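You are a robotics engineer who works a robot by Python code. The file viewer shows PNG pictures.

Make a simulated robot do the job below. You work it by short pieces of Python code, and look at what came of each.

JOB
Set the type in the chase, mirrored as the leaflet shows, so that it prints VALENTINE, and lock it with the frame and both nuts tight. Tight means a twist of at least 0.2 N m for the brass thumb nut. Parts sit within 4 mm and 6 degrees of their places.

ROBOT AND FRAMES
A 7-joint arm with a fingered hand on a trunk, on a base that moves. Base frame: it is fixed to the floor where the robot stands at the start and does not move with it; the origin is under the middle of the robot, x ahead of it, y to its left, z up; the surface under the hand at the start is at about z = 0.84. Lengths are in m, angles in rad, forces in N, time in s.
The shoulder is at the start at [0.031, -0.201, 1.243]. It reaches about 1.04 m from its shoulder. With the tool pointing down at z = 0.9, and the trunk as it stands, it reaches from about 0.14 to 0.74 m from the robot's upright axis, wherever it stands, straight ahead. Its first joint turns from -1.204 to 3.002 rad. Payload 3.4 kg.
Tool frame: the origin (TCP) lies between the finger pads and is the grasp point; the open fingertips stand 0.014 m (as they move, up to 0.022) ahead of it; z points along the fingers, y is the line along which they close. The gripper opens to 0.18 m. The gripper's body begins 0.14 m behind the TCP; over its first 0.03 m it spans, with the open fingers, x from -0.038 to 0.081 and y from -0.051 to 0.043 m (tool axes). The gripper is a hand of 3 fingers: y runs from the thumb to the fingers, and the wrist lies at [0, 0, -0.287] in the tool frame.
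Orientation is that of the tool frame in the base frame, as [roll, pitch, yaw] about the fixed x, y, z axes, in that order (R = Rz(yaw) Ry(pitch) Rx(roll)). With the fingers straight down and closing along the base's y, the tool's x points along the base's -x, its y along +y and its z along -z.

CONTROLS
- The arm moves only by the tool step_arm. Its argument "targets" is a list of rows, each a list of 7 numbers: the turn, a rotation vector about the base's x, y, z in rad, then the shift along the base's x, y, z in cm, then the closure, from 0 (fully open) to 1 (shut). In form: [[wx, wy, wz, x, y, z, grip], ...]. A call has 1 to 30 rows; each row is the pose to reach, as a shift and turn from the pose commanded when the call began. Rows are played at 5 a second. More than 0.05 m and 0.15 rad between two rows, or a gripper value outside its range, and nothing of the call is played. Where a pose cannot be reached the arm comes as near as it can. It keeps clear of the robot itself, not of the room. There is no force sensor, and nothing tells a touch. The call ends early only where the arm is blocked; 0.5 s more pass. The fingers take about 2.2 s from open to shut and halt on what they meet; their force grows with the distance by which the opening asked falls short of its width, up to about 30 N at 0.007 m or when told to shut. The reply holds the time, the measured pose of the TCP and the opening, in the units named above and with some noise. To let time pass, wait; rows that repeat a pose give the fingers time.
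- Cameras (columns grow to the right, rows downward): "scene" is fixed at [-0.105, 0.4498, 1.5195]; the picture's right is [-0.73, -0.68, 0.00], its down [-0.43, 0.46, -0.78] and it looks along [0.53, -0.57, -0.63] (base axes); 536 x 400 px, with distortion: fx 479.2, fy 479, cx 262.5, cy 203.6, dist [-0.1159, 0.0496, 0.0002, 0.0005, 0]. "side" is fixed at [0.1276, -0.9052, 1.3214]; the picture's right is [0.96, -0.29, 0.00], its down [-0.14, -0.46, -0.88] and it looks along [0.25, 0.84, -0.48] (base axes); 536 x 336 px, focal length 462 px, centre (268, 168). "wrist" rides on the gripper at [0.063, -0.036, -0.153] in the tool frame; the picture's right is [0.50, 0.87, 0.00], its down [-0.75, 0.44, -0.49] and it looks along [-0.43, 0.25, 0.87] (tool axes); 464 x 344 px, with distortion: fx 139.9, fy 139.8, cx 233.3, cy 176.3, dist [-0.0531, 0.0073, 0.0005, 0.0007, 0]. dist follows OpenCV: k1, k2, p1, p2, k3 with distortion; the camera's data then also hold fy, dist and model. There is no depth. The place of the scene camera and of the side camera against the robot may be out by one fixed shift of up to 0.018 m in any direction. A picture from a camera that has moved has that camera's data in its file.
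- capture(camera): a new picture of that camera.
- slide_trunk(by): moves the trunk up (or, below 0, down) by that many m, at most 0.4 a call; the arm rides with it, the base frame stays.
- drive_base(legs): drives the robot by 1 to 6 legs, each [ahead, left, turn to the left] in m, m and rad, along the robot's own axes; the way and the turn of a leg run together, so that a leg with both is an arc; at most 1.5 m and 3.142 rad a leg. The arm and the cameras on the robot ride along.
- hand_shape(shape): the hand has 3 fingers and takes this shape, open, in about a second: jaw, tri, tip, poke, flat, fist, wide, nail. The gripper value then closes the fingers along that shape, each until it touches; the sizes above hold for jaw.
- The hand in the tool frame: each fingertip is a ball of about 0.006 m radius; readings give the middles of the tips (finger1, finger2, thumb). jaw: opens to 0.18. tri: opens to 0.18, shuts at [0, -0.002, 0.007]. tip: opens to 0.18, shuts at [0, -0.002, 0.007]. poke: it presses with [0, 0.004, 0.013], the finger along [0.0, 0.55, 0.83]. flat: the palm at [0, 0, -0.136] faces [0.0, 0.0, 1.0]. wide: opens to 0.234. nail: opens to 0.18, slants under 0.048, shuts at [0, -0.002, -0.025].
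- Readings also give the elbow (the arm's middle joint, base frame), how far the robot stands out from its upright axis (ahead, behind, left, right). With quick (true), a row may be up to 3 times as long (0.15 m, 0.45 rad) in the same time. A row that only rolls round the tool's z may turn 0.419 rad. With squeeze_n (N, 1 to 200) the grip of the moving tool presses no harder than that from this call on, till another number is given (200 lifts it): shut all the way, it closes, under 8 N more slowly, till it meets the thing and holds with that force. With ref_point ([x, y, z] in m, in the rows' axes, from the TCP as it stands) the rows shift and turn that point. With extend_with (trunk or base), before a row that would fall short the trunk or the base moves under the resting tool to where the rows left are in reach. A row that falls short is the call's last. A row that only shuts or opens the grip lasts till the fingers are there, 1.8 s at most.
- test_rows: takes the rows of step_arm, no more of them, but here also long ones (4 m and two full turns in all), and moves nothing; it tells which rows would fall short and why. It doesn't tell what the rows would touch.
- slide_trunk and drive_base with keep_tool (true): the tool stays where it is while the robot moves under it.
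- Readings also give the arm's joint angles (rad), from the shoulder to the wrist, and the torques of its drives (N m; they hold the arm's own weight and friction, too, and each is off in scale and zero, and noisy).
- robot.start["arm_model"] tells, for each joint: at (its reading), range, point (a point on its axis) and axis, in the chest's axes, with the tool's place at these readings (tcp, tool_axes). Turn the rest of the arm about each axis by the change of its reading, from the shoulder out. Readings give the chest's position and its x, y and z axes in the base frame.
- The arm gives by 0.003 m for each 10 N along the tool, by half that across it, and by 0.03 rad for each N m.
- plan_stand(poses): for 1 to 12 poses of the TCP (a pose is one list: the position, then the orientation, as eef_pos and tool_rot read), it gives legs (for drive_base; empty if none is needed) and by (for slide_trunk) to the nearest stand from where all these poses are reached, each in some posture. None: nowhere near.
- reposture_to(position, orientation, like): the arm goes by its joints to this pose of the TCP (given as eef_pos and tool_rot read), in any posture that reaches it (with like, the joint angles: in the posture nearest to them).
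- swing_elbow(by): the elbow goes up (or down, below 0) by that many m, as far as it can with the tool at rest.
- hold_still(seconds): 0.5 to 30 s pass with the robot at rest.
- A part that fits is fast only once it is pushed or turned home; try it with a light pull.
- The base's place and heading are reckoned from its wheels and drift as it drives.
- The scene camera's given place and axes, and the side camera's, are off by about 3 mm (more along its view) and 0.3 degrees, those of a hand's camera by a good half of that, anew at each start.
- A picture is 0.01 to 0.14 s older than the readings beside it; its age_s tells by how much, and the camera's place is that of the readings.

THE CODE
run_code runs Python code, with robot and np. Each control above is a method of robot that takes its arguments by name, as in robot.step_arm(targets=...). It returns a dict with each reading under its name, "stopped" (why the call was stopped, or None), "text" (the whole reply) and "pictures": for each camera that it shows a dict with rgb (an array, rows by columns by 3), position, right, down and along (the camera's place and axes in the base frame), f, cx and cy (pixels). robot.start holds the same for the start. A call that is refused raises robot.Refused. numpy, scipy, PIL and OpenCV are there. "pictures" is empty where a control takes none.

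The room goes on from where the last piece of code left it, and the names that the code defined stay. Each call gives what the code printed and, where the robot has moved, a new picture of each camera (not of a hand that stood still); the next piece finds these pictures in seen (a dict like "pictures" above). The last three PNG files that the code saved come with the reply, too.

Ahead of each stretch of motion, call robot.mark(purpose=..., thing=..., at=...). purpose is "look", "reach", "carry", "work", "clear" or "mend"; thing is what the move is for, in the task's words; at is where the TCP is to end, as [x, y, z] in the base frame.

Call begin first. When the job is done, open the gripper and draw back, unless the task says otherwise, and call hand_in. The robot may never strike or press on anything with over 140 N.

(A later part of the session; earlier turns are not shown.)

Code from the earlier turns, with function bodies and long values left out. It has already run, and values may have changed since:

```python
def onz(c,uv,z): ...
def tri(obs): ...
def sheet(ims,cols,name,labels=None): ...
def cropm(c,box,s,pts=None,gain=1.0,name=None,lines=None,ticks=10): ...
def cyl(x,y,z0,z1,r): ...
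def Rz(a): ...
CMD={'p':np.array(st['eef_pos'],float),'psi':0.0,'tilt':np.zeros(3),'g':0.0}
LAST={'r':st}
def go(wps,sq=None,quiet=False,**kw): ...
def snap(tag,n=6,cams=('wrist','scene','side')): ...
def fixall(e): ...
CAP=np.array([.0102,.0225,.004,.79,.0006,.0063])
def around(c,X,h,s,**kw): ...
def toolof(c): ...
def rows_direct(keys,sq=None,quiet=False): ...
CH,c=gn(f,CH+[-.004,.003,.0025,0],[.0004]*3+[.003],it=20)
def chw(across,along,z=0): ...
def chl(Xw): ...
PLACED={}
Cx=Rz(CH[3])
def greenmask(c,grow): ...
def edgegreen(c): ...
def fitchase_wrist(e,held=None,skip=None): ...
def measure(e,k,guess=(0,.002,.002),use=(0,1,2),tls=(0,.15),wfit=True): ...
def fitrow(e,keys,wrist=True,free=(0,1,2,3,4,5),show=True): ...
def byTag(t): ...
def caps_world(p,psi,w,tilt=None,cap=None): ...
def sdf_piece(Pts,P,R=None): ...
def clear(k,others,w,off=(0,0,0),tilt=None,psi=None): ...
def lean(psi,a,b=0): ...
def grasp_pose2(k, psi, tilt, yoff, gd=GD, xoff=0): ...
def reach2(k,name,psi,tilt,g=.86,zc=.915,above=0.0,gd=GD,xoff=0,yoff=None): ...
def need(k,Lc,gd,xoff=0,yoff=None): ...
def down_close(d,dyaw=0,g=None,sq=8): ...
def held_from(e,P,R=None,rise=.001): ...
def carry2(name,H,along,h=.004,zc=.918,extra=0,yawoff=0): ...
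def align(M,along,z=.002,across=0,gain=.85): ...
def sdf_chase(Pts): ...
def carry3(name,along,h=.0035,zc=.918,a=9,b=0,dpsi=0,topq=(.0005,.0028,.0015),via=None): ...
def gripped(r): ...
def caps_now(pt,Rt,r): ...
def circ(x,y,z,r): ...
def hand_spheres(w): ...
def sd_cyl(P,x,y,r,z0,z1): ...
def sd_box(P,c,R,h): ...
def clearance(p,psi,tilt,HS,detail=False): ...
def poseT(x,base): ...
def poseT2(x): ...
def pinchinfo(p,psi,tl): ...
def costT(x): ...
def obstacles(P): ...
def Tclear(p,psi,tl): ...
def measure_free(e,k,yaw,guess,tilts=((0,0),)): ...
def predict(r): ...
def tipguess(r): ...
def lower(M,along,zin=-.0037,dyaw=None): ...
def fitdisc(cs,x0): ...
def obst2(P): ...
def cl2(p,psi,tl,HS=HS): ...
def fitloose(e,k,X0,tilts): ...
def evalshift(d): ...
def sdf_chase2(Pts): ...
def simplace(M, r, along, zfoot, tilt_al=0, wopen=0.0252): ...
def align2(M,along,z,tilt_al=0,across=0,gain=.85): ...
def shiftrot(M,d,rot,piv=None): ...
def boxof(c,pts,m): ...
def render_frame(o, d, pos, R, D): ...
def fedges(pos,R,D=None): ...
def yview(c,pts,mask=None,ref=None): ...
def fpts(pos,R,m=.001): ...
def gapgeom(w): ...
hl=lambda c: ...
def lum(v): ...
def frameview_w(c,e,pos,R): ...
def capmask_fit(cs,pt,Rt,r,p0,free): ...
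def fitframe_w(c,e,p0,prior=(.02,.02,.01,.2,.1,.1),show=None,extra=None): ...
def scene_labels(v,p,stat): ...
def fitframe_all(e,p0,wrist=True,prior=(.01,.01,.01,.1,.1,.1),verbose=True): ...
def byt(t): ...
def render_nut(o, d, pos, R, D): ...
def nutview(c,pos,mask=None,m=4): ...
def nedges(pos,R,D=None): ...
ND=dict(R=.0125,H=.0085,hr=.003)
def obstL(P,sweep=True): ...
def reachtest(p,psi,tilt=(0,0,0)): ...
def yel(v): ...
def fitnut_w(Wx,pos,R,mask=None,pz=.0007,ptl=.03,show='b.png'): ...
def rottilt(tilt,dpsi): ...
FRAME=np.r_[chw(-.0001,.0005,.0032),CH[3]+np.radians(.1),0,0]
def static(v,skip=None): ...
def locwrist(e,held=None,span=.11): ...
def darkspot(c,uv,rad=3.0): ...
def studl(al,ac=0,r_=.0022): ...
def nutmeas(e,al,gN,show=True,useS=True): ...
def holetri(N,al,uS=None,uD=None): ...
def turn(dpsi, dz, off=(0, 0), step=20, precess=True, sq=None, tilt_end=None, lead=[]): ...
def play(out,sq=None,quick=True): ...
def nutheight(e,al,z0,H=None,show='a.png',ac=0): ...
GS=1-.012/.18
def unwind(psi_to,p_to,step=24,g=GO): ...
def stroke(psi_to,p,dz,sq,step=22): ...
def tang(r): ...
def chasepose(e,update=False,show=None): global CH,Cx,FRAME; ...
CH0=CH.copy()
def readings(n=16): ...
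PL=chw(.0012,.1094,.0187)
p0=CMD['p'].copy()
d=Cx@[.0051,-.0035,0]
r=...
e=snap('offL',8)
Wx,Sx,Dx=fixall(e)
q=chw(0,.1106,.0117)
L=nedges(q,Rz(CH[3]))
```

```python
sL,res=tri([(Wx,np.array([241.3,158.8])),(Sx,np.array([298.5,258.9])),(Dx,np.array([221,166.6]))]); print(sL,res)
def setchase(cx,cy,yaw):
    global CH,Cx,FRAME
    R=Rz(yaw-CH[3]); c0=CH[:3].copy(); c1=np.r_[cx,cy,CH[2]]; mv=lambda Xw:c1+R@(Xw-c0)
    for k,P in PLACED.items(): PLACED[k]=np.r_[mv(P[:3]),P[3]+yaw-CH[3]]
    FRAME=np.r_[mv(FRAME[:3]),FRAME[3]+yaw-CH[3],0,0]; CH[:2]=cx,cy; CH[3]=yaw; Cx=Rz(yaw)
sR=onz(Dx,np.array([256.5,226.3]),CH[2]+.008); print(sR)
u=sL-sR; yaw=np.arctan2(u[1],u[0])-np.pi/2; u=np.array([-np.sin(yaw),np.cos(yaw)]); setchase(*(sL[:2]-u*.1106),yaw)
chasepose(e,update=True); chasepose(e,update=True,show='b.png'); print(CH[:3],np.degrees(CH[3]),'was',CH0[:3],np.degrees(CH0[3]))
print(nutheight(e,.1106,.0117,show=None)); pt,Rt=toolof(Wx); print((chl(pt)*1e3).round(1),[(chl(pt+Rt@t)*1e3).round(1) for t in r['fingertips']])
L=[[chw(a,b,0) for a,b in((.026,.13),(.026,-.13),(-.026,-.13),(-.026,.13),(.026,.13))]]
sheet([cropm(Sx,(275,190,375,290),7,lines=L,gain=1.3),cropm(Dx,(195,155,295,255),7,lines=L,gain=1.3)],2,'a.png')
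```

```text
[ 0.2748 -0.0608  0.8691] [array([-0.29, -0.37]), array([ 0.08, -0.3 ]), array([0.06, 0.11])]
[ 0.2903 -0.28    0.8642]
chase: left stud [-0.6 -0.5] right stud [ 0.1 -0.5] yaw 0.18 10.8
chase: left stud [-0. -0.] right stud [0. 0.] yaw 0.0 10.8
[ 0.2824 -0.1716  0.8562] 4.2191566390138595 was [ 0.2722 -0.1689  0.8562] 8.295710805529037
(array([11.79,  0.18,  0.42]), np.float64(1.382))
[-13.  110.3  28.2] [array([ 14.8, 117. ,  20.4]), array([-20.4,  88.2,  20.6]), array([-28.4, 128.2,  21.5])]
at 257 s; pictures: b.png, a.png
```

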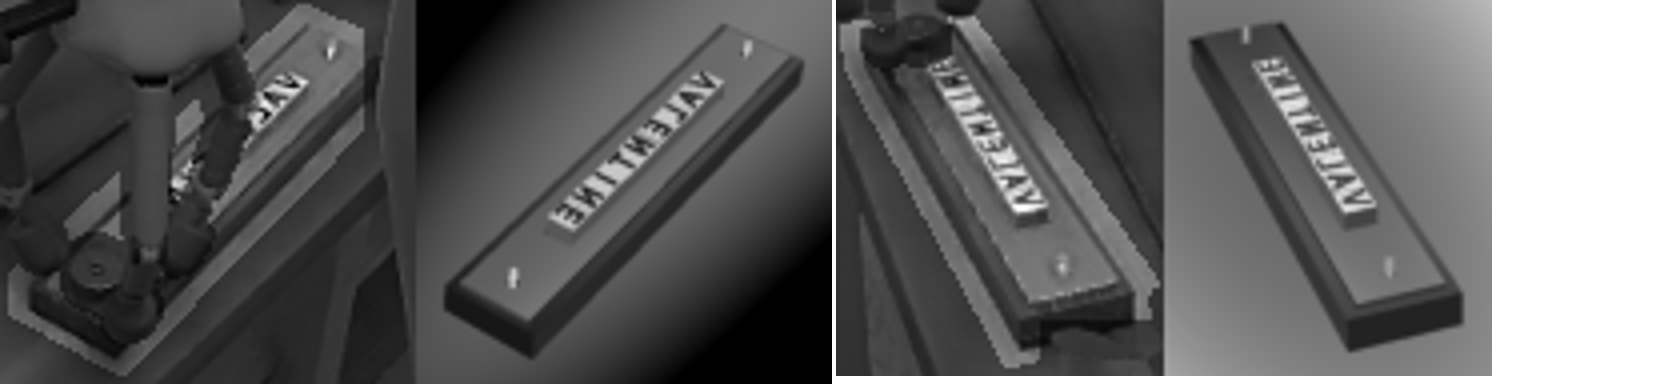

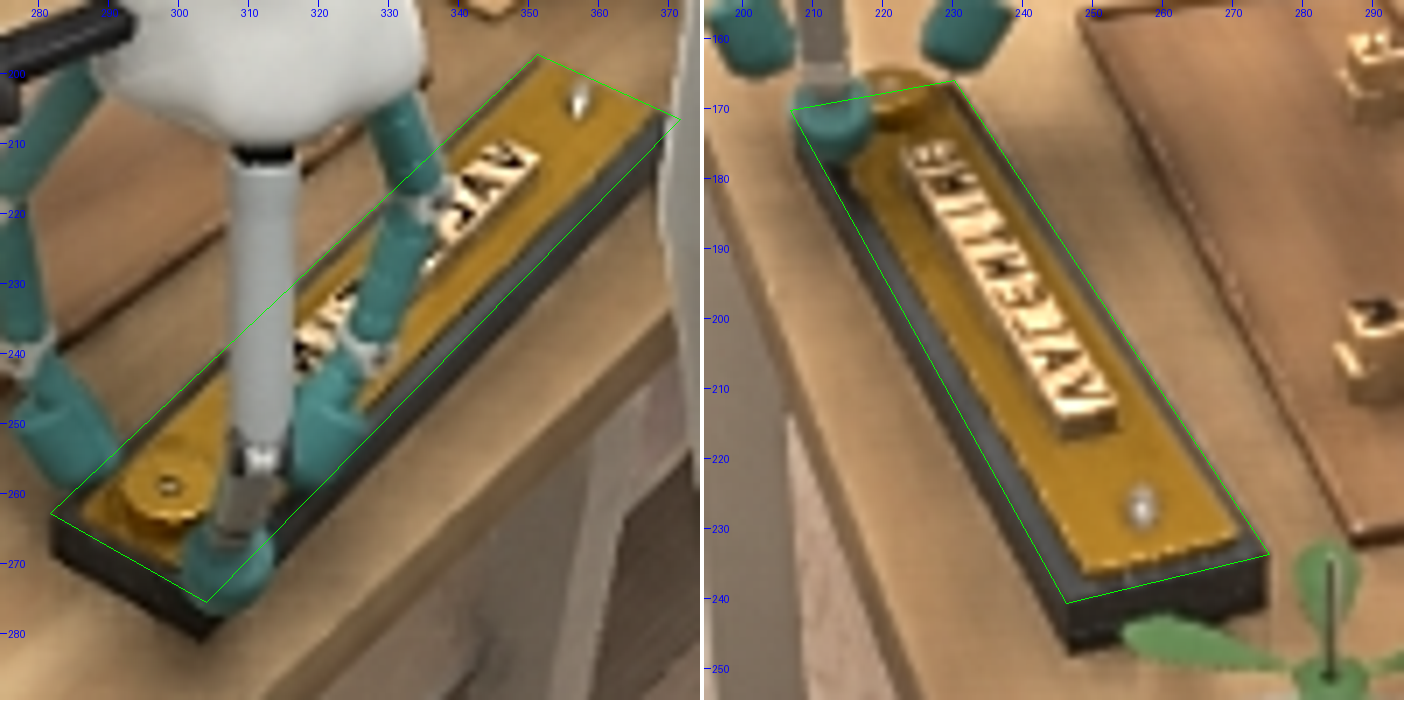

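```python
d=chw(0,.1106,.0165)-pt; p0=CMD['p'].copy(); robot.mark(purpose='mend',thing='brass thumb nut',at=chw(0,.1106,.0185).tolist())
r=go([dict(p=p0+d*[.3,.3,0]+[0,0,.002],v=.005),dict(p=p0+d*[1,1,0]+[0,0,.001],v=.007),dict(p=p0+d*[1,1,.7],v=.006),dict(p=p0+d,v=.003)]); print(r['fingertips'],r['joint torques'])
e=snap('lowL',8); chasepose(e,update=True); Wc,pc,v=locwrist(e,cyl(*chw(0,.1106)[:2],CH[2]+.003,CH[2]+.013,.0135)); pt,Rt=toolof(Wc); print((chl(pt)*1e3).round(1),(chl(r['eef_pos'])*1e3).round(1),(chl(CMD['p'])*1e3).round(1))
Wx,Sx,Dx=fixall(e); q=chw(0,.1106,.0117); L=nedges(q,Rz(CH[3]))
sheet([around(Wc,q,30,9,gain=1.1,lines=L[::2]),around(Sx,q,18,15,gain=1.4,lines=L[:1]),around(Dx,q,18,15,gain=1.5,lines=L[:1])],3,'a.png')
```

```text
t 258.8 stopped None pos [0.2754, -0.0618, 0.8757] err mm [-0.7  0.2  3.4] rot err deg [0.19 0.11 0.03] w 0.0351 q [1.45, 0.639, -1.682, 2.328, -1.801, 1.51, -0.653]
[[0.0197, 0.0112, 0.0069], [-0.0201, 0.0119, 0.0075], [0.0, -0.0236, 0.0068]] [14.74, 0.15, 5.65, 1.5, 0.16, -0.29, -0.01]
chase: left stud [-0. -0.] right stud [-0. -0.] yaw 0.0 12.8
[  0.9 110.3  18.4] [  1.1 110.1  19.5] [  1.8 109.8  16. ]
at 259 s; pictures: scene, wrist, side, a.png
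```

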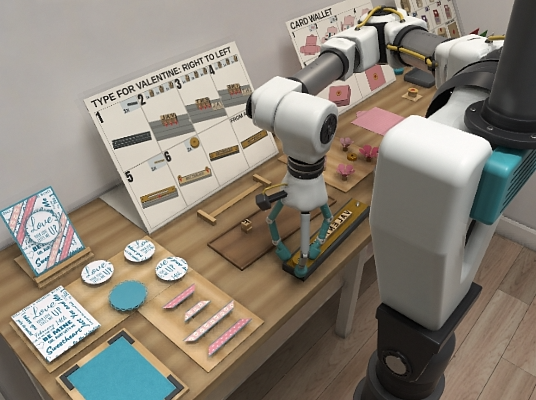

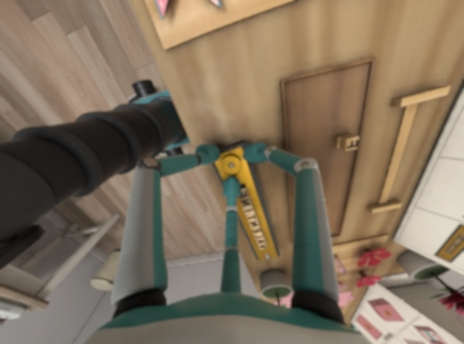

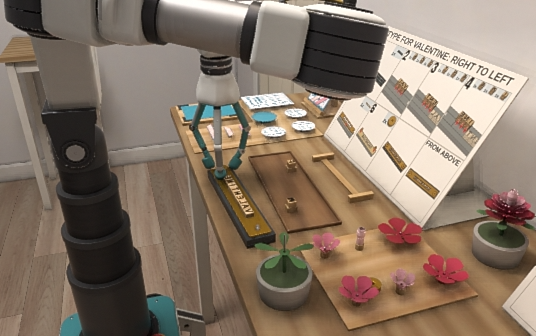

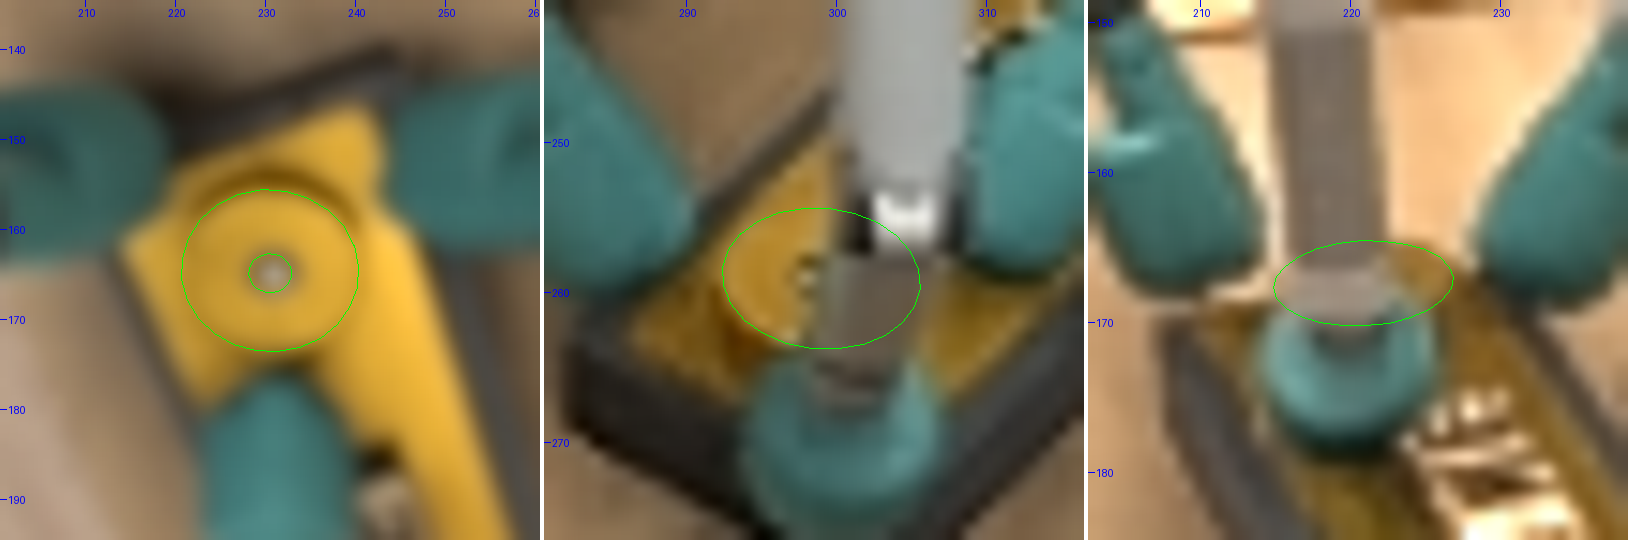

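```python
def tq7(r,n=2):
    T=[r['joint torques'][6]]; F=[r['fingertips']]
    for i in range(n): x=robot.hold_still(seconds=.5); T.append(x['joint torques'][6]); F.append(x['fingertips']); LAST['r']=x
    F=np.array(F[-1])*1e3; D3=np.array([[.866,.5],[-.866,.5],[0,-1]])
    print('   tau7',T,'radial',[round(float(d@f[:2]),1) for d,f in zip(D3,F)],'tang',[round(float(d[0]*f[1]-d[1]*f[0]),1) for d,f in zip(D3,F)],'z',F[:,2].round(1),'tq',LAST['r']['joint torques'][:6]); return np.mean(T),F
robot.mark(purpose='work',thing='brass thumb nut',at=chw(0,.1106,.0185).tolist())
r=rows_direct([dict(p=CMD['p']+Cx@[-.0006,.0002,0],g=GS)],sq=14); t0_,F=tq7(r,1)
r=play(turn(-12,0,off=(0,-.014),step=6),quick=False); t1_,F=tq7(r,1)
```

```text
t 260.0 stopped None pos [0.2759, -0.061, 0.8739] err mm [0.4 0.8 1.6] rot err deg [ 0.31 -0.18 -0.14] w 0.0276 q [1.45, 0.637, -1.682, 2.328, -1.808, 1.51, -0.649]
   tau7 [-0.06, -0.1] radial [18.7, 17.0, 16.3] tang [0.8, 1.2, 0.2] z [7.3 5.6 3.9] tq [14.19, 0.1, 5.57, 3.49, 1.33, -0.14]
t 261.8 stopped None pos [0.2732, -0.0613, 0.8753] err mm [-0.   2.3  3. ] rot err deg [ 0.15 -0.17  0.35] w 0.0273 q [1.429, 0.642, -1.663, 2.339, -1.817, 1.527, -0.443]
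   tau7 [0.12, 0.07] radial [18.6, 16.5, 16.3] tang [-0.8, -2.5, 0.2] z [7.3 4.9 3.9] tq [14.58, 1.72, 4.94, 3.82, 2.1, 0.37]
at 262 s; pictures: scene, wrist, side
```

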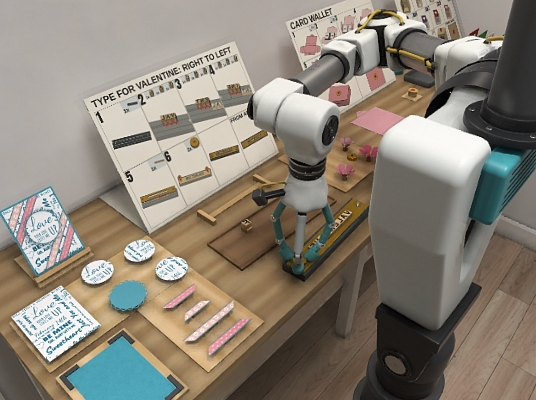

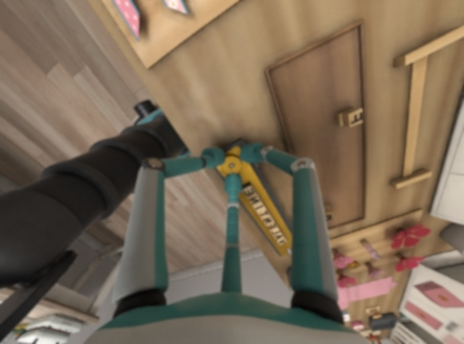

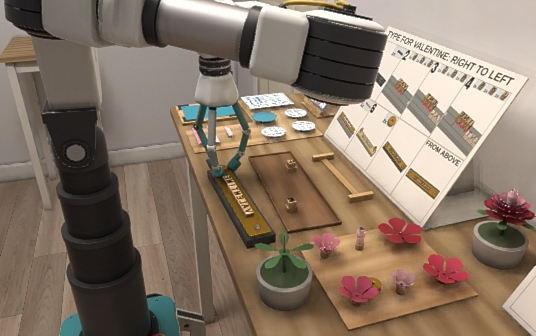

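```python
e=snap('twL1',8); chasepose(e,update=True); Wc,pc,v=locwrist(e,cyl(*chw(0,.1106)[:2],CH[2]+.003,CH[2]+.013,.0135)); pt,Rt=toolof(Wc); r=LAST['r']; print((chl(pt)*1e3).round(1),(chl(r['eef_pos'])*1e3).round(1),(chl(CMD['p'])*1e3).round(1))
print([((chl(pt+Rt@t)-[0,.1106,0])*1e3).round(1) for t in r['fingertips']])
Wx,Sx,Dx=fixall(e); q=chw(0,.1106,.0117); L=nedges(q,Rz(CH[3])); tp=[pt+Rt@t for t in r['fingertips']]
sheet([around(Wc,q,30,9,gain=1.1,lines=L[::2],pts=tp),around(Sx,q,18,15,gain=1.4,lines=L[:1],pts=tp),around(Dx,q,18,15,gain=1.5,lines=L[:1],pts=tp)],3,'a.png')
```

```text
chase: left stud [-0.8  0. ] right stud [0. 0.] yaw 0.21 12.6
[  0.3 110.2  17.2] [ -0.2 110.6  19. ] [ -0.4 108.4  16. ]
[array([19. , -0. ,  9.9]), array([ -6. , -15.8,  12.2]), array([-7.3, 14. , 13.3])]
at 262 s; pictures: a.png
```

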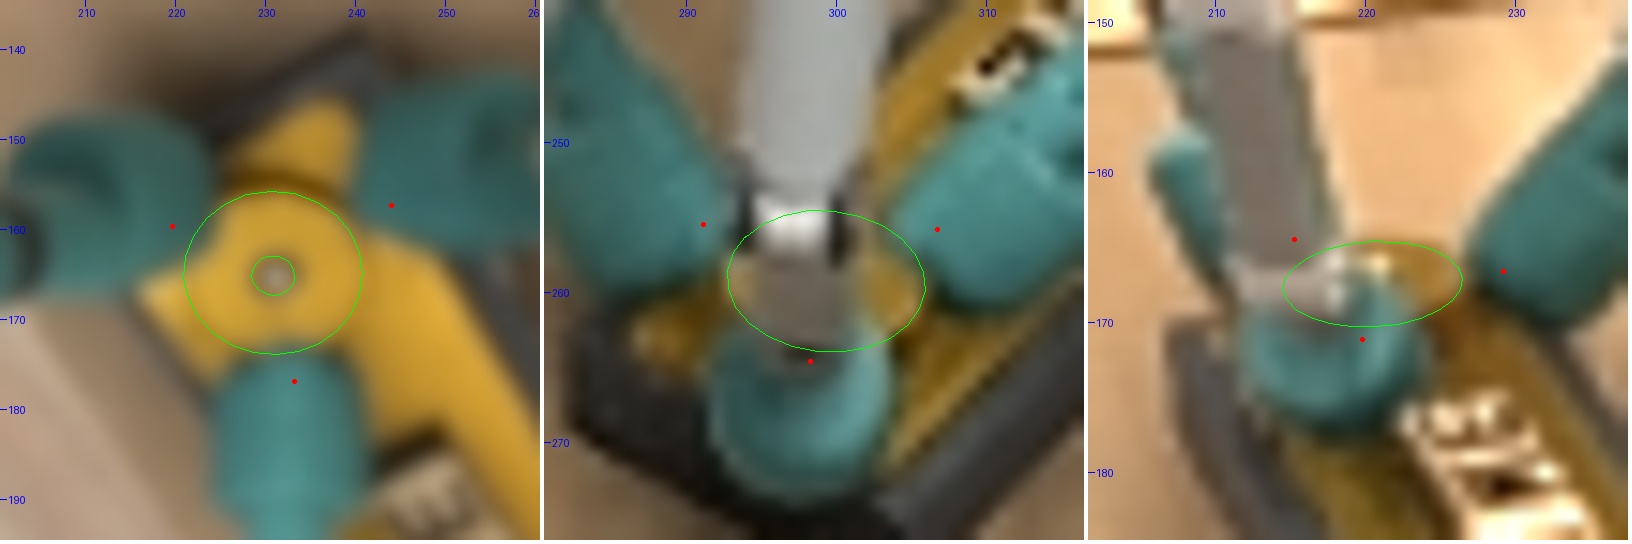

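```python
robot.mark(purpose='mend',thing='brass thumb nut',at=chw(0,.1106,.05).tolist())
p0=CMD['p'].copy(); pc_=chw(.0012,.1096,.05)
r=rows_direct([dict(p=p0+[0,0,.002],g=1-.036/.18),dict(p=p0+[0,0,.008]),dict(p=(p0+pc_)/2+[0,0,.006],psi=CMD['psi']+4),dict(p=pc_,psi=CMD['psi']+8)]); print(r['fingertips'])
r=robot.hand_shape(shape='nail'); print(r['text']); CMD['g']=0.; LAST['r']=r
r=rows_direct([dict(g=1-.036/.18)]); print(r['text'])
e=snap('nail1',8); Wx,Sx,Dx=fixall(e); pt,Rt=toolof(Wx); tp=[pt+Rt@t for t in r['fingertips']]; q=np.mean(tp,0)
sheet([around(Wx,q,60,5,gain=1.1,pts=tp),around(Sx,q+[0,0,.02],42,7,gain=1.3,pts=tp),around(Dx,q+[0,0,.02],42,7,gain=1.3,pts=tp)],3,'a.png')
```

```text
t 264.3 stopped None pos [0.2731, -0.0624, 0.908] err mm [-1.6 -0.1  1.8] rot err deg [0.28 0.17 0.2 ] w 0.0354 q [1.499, 0.637, -1.634, 2.349, -1.717, 1.541, -0.574]
[[0.0207, 0.0122, 0.0077], [-0.0205, 0.0121, 0.0069], [-0.0007, -0.0237, 0.0071]]
time_s: 265.2
eef_pos: [0.2728, -0.062, 0.9081]
tool_rot: [-3.138, -0.001, 0.717]
width: 0.18
shape: nail
fingertips: [[0.0835, 0.0478, 0.0084], [-0.0824, 0.0481, 0.0087], [-0.001, -0.0948, 0.0081]]
joint angles: [1.499, 0.635, -1.632, 2.349, -1.717, 1.541, -0.571]
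joint torques: [16.27, 0.65, 6.56, 1.99, 0.68, 0.0, -0.1]
elbow: [0.3578, -0.4036, 1.212]
trunk travel left (down, up): [-0.356, 0.186]
robot x, y, heading: [0.0033, -0.0033, 0.0]
stands out: [0.432, 0.256, 0.238, 0.476]
chest position: [0.0136, -0.0041, 1.2477]
chest axes: [[0.9993, 0.0001, -0.0365], [0.0, 1.0, 0.0035], [0.0365, -0.0035, 0.9993]]
t 268.0 stopped None pos [0.2728, -0.062, 0.9081] err mm [-1.9  0.3  1.9] rot err deg [0.28 0.17 0.08] w 0.0352 q [1.499, 0.635, -1.632, 2.349, -1.717, 1.541, -0.571]
time_s: 268.0
eef_pos: [0.2728, -0.062, 0.9081]
tool_rot: [-3.136, -0.001, 0.717]
width: 0.0352
shape: nail
fingertips: [[0.0211, 0.0119, -0.025], [-0.0218, 0.0119, -0.0254], [-0.0003, -0.024, -0.0246]]
joint angles: [1.499, 0.635, -1.632, 2.349, -1.717, 1.541, -0.571]
joint torques: [15.72, 0.69, 7.21, 1.66, 0.63, 0.04, -0.07]
elbow: [0.3567, -0.4019, 1.2084]
joints allow a turn about the tool's z of: [3.665, -2.443]
trunk travel left (down, up): [-0.356, 0.186]
robot x, y, heading: [0.0033, -0.0033, 0.0]
stands out: [0.432, 0.256, 0.238, 0.476]
chest position: [0.0136, -0.0041, 1.2477]
chest axes: [[0.9993, 0.0001, -0.0365], [0.0, 1.0, 0.0035], [0.0365, -0.0035, 0.9993]]
at 268 s; pictures: scene, wrist, side, a.png
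```

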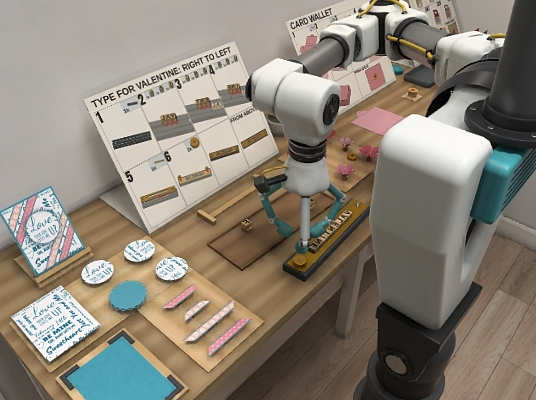

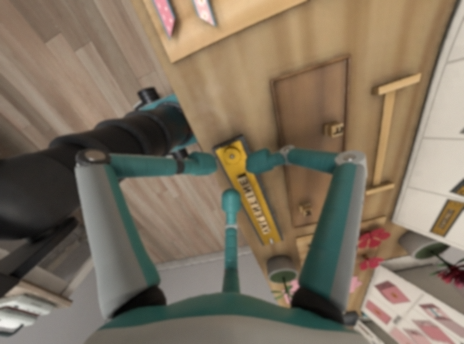

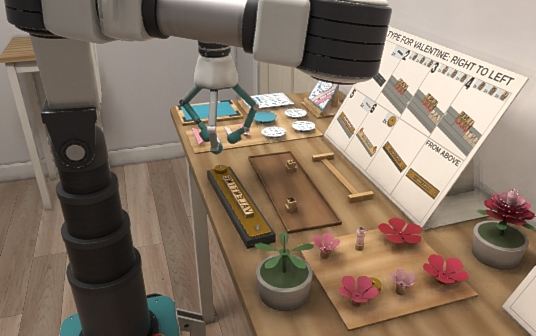

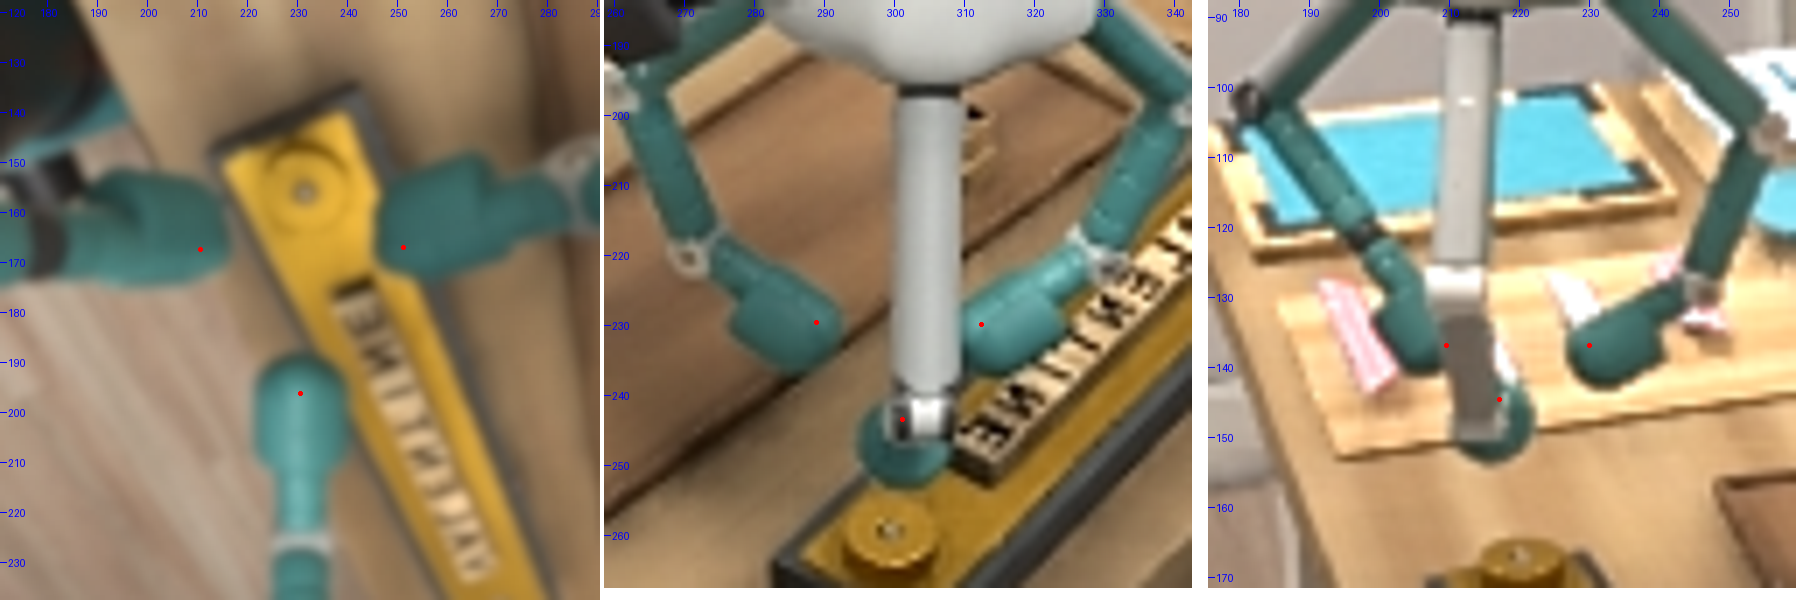

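```python
e=snap('nail2')
p=chasepose(e,update=False,show='c.png')
from PIL import Image
Wx,Sx,Dx=fixall(e)
def big(c,s=3,gain=1.0):
    a=np.clip(np.asarray(e[c]['rgb'],float)*gain,0,255).astype(np.uint8); return Image.fromarray(a).resize((a.shape[1]*s,a.shape[0]*s),Image.BICUBIC)
big('scene').save('a.png'); big('side').save('b.png'); big('wrist').save('c.png')
```

```text
chase: left stud [-0.7  0. ] right stud [-0.1  0. ] yaw 0.15 14.4
at 268 s; pictures: a.png, b.png, c.png
```

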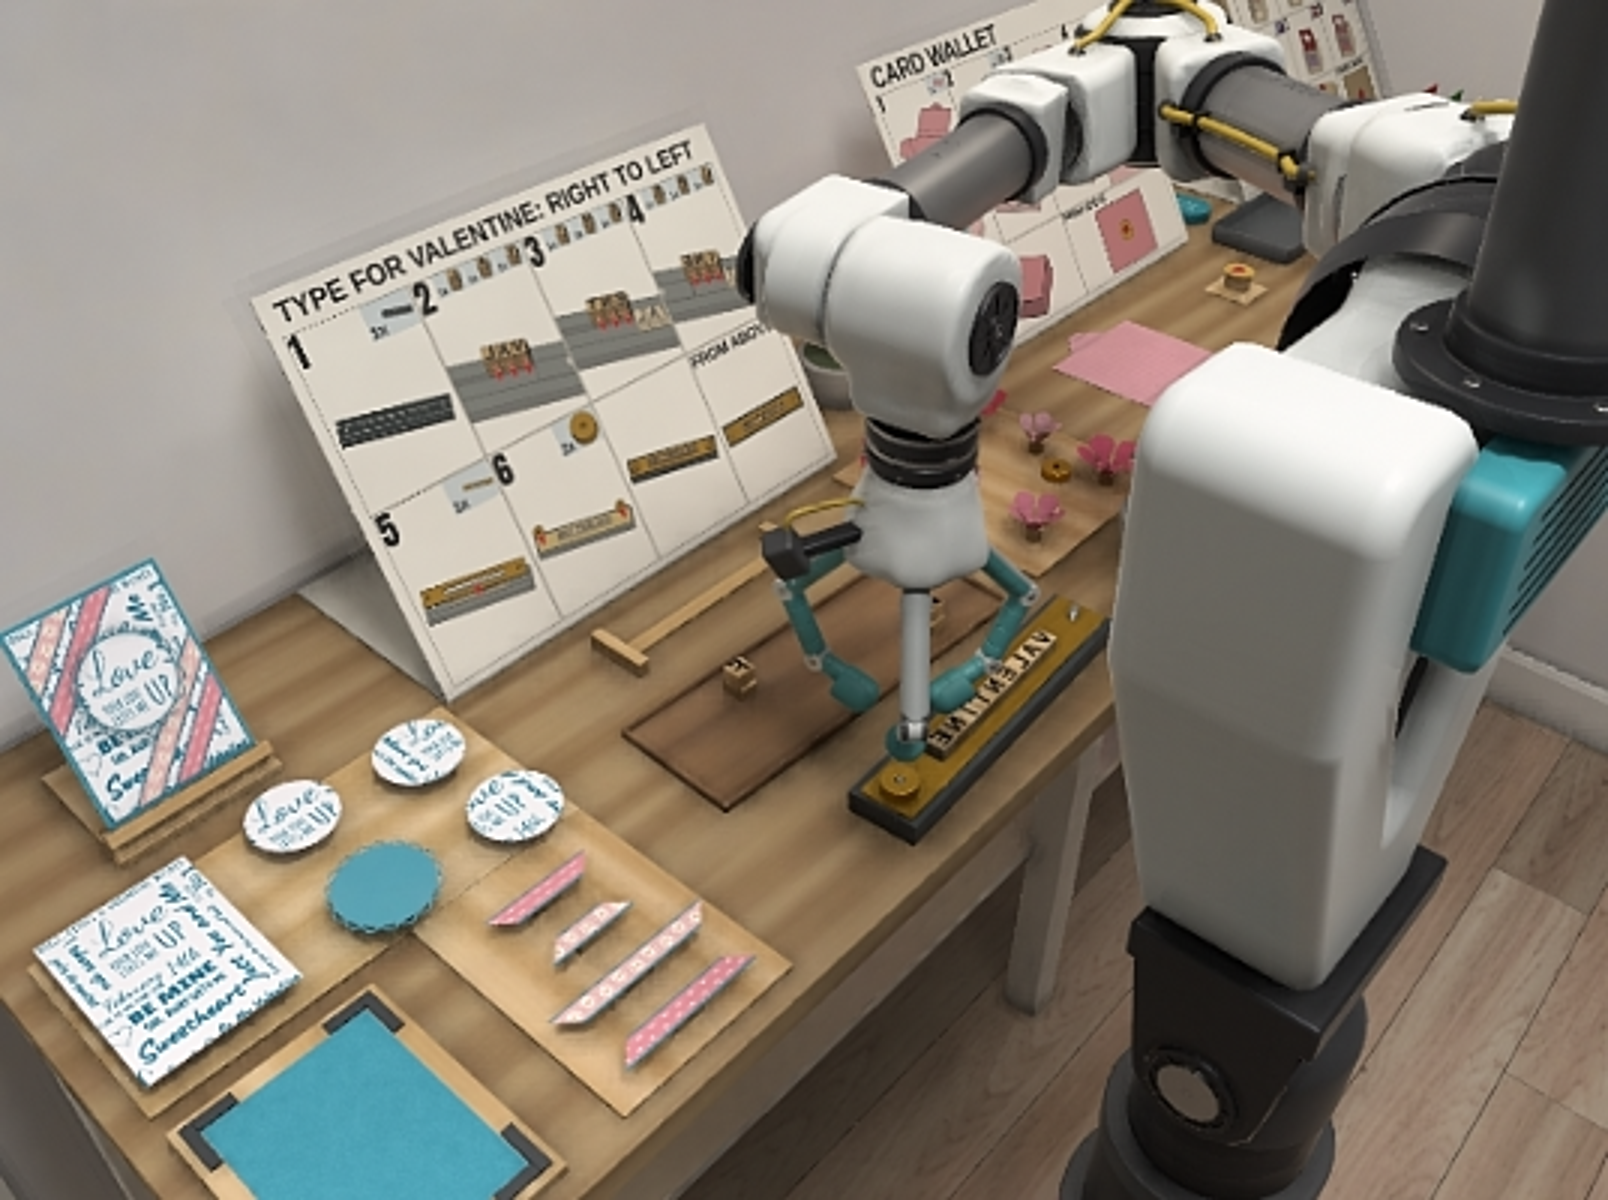

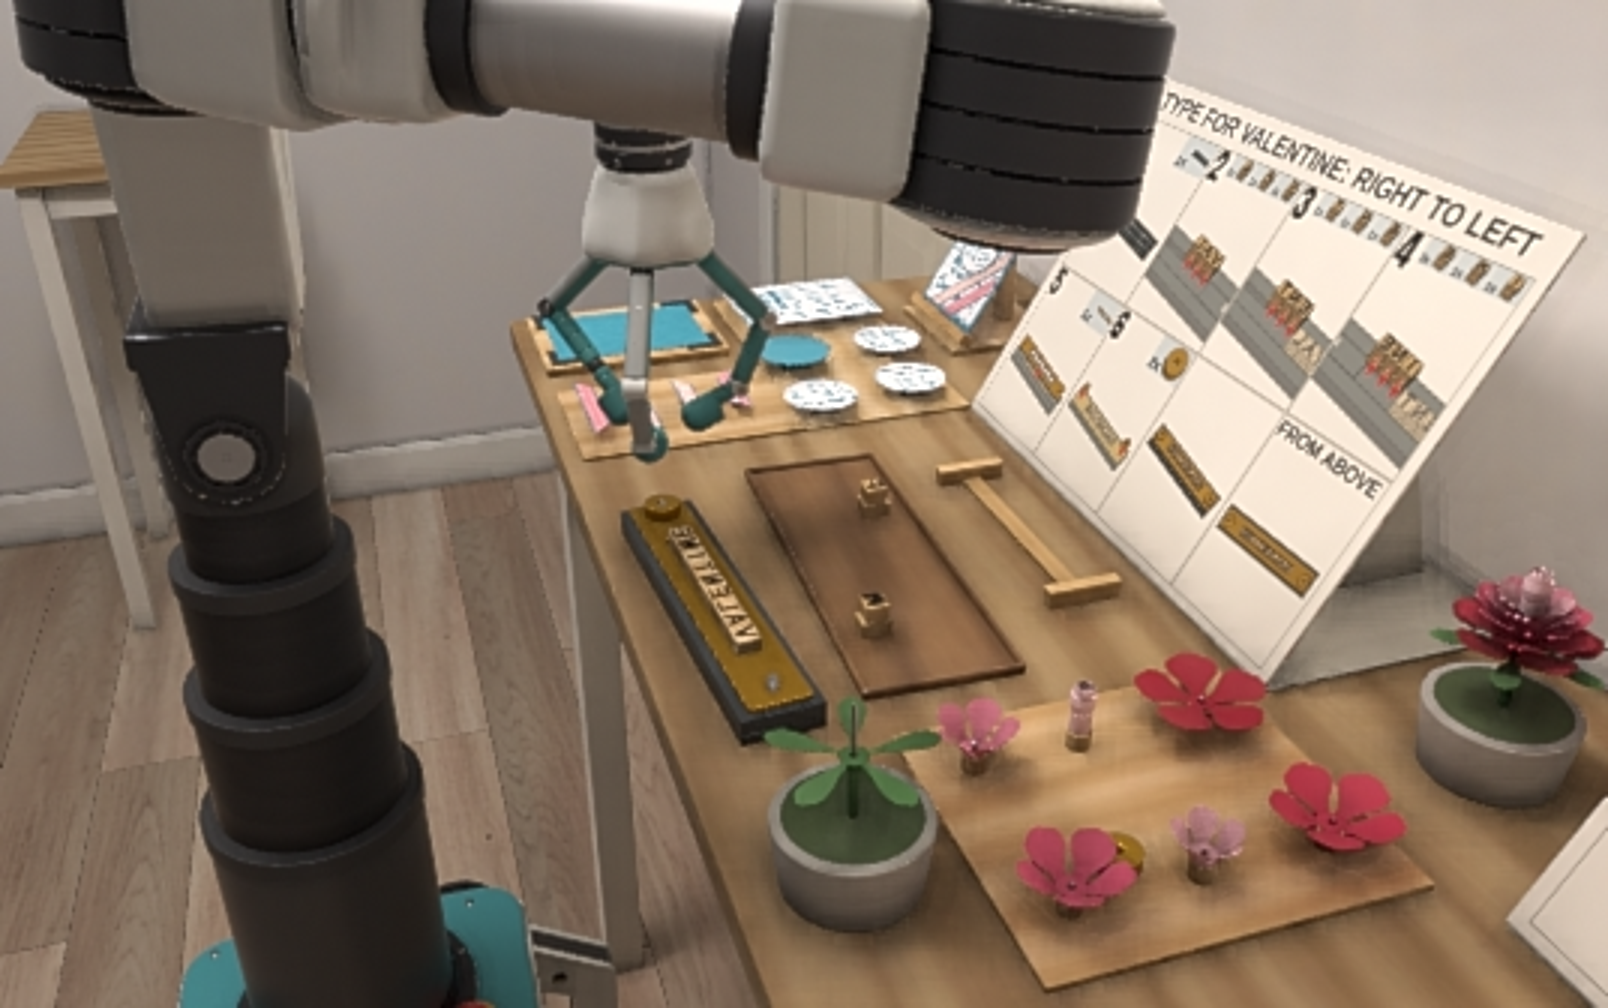

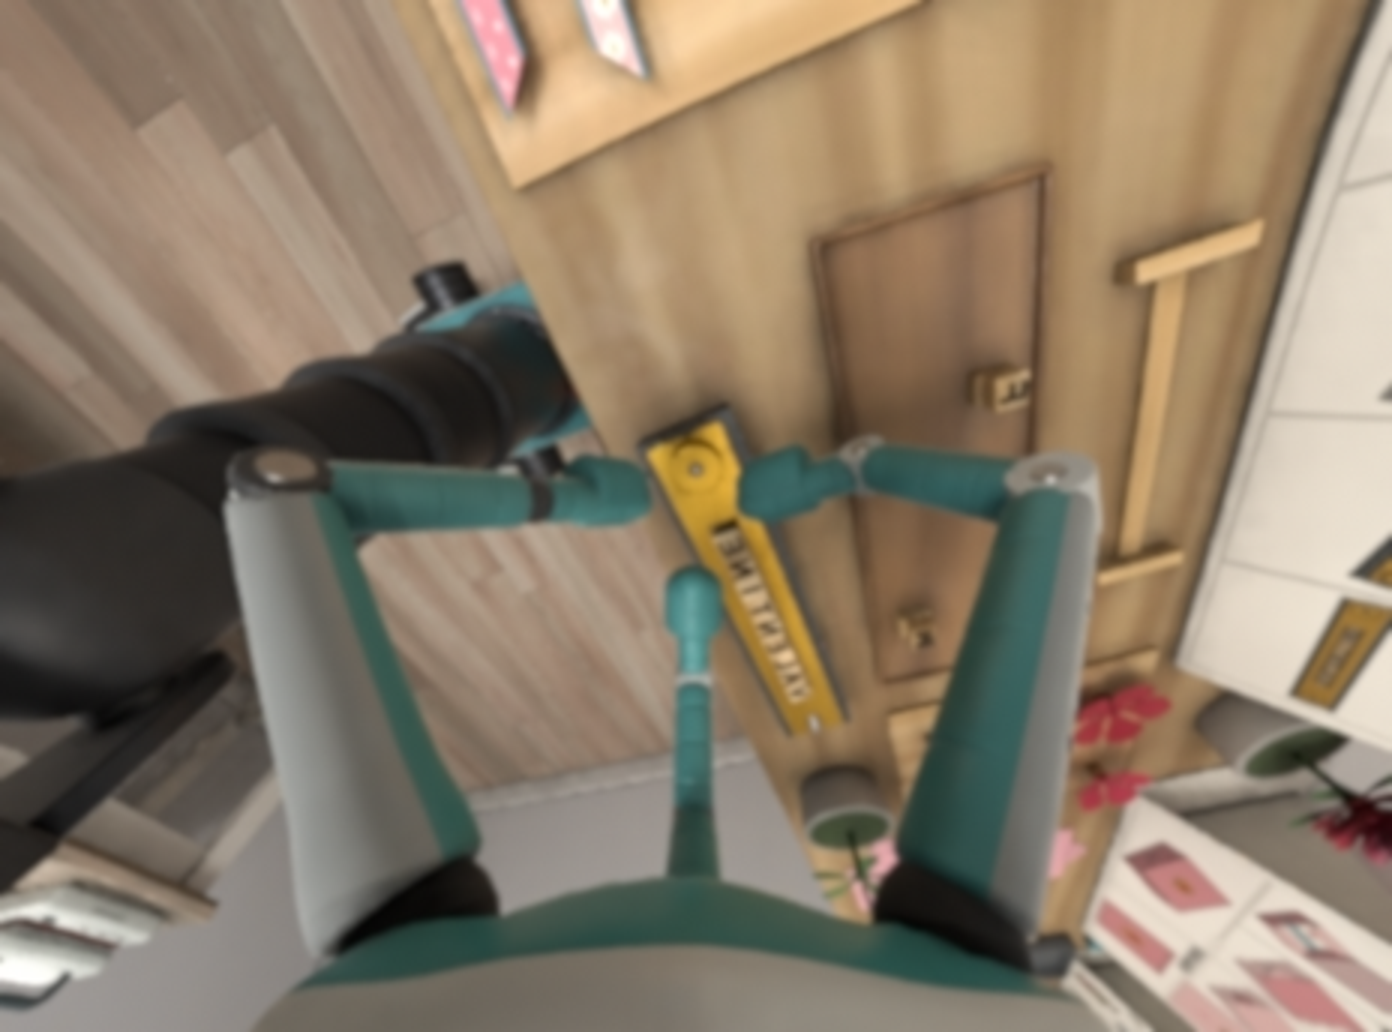

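```python
print(CAP)
print(ND); 
for k in ['FD','FR','CD']:
    if k in globals(): print(k,globals()[k])
pt,Rt=toolof(Wx); r=LAST['r']
tips=[pt+Rt@np.array(t) for t in r['fingertips']]
print(pt,tips)
from PIL import ImageDraw
ims=[]
for c,h in((Sx,36),(Dx,36)):
    ims.append(around(c,np.mean(tips,0),h,12,pts=tips,gain=1.4))
sheet(ims,2,'a.png')
around(Wx,np.mean(tips,0),70,8,pts=tips,gain=1.2).save('b.png')
```

```text
[0.0102 0.0225 0.004  0.79   0.0006 0.0063]
{'R': 0.0125, 'H': 0.0085, 'hr': 0.003}
FD {'L': 0.2508, 'B': 0.0402, 'T': 0.003, 'WL': 0.146, 'WB': 0.0162, 'hr': 0.00275, 'sp': 0.2212}
CD {'L': np.float64(0.2595096916824598), 'B': np.float64(0.051830082128396876), 'Hc': np.float64(0.016813968259401586), 'Lh': np.float64(0.14527072244807981), 'Bh': np.float64(0.02095334826849526), 'Dp': np.float64(0.009012777678029958), 'sp': np.float64(0.22115013239986558), 'sr': np.float64(0.001672960466606375), 'sh': np.float64(0.011394569713929138)}
[ 0.274  -0.0606  0.9073] [array([ 0.2978, -0.0558,  0.9323]), array([ 0.2655, -0.084 ,  0.9326]), array([ 0.258 , -0.0428,  0.932 ])]
at 268 s; pictures: a.png, b.png
```

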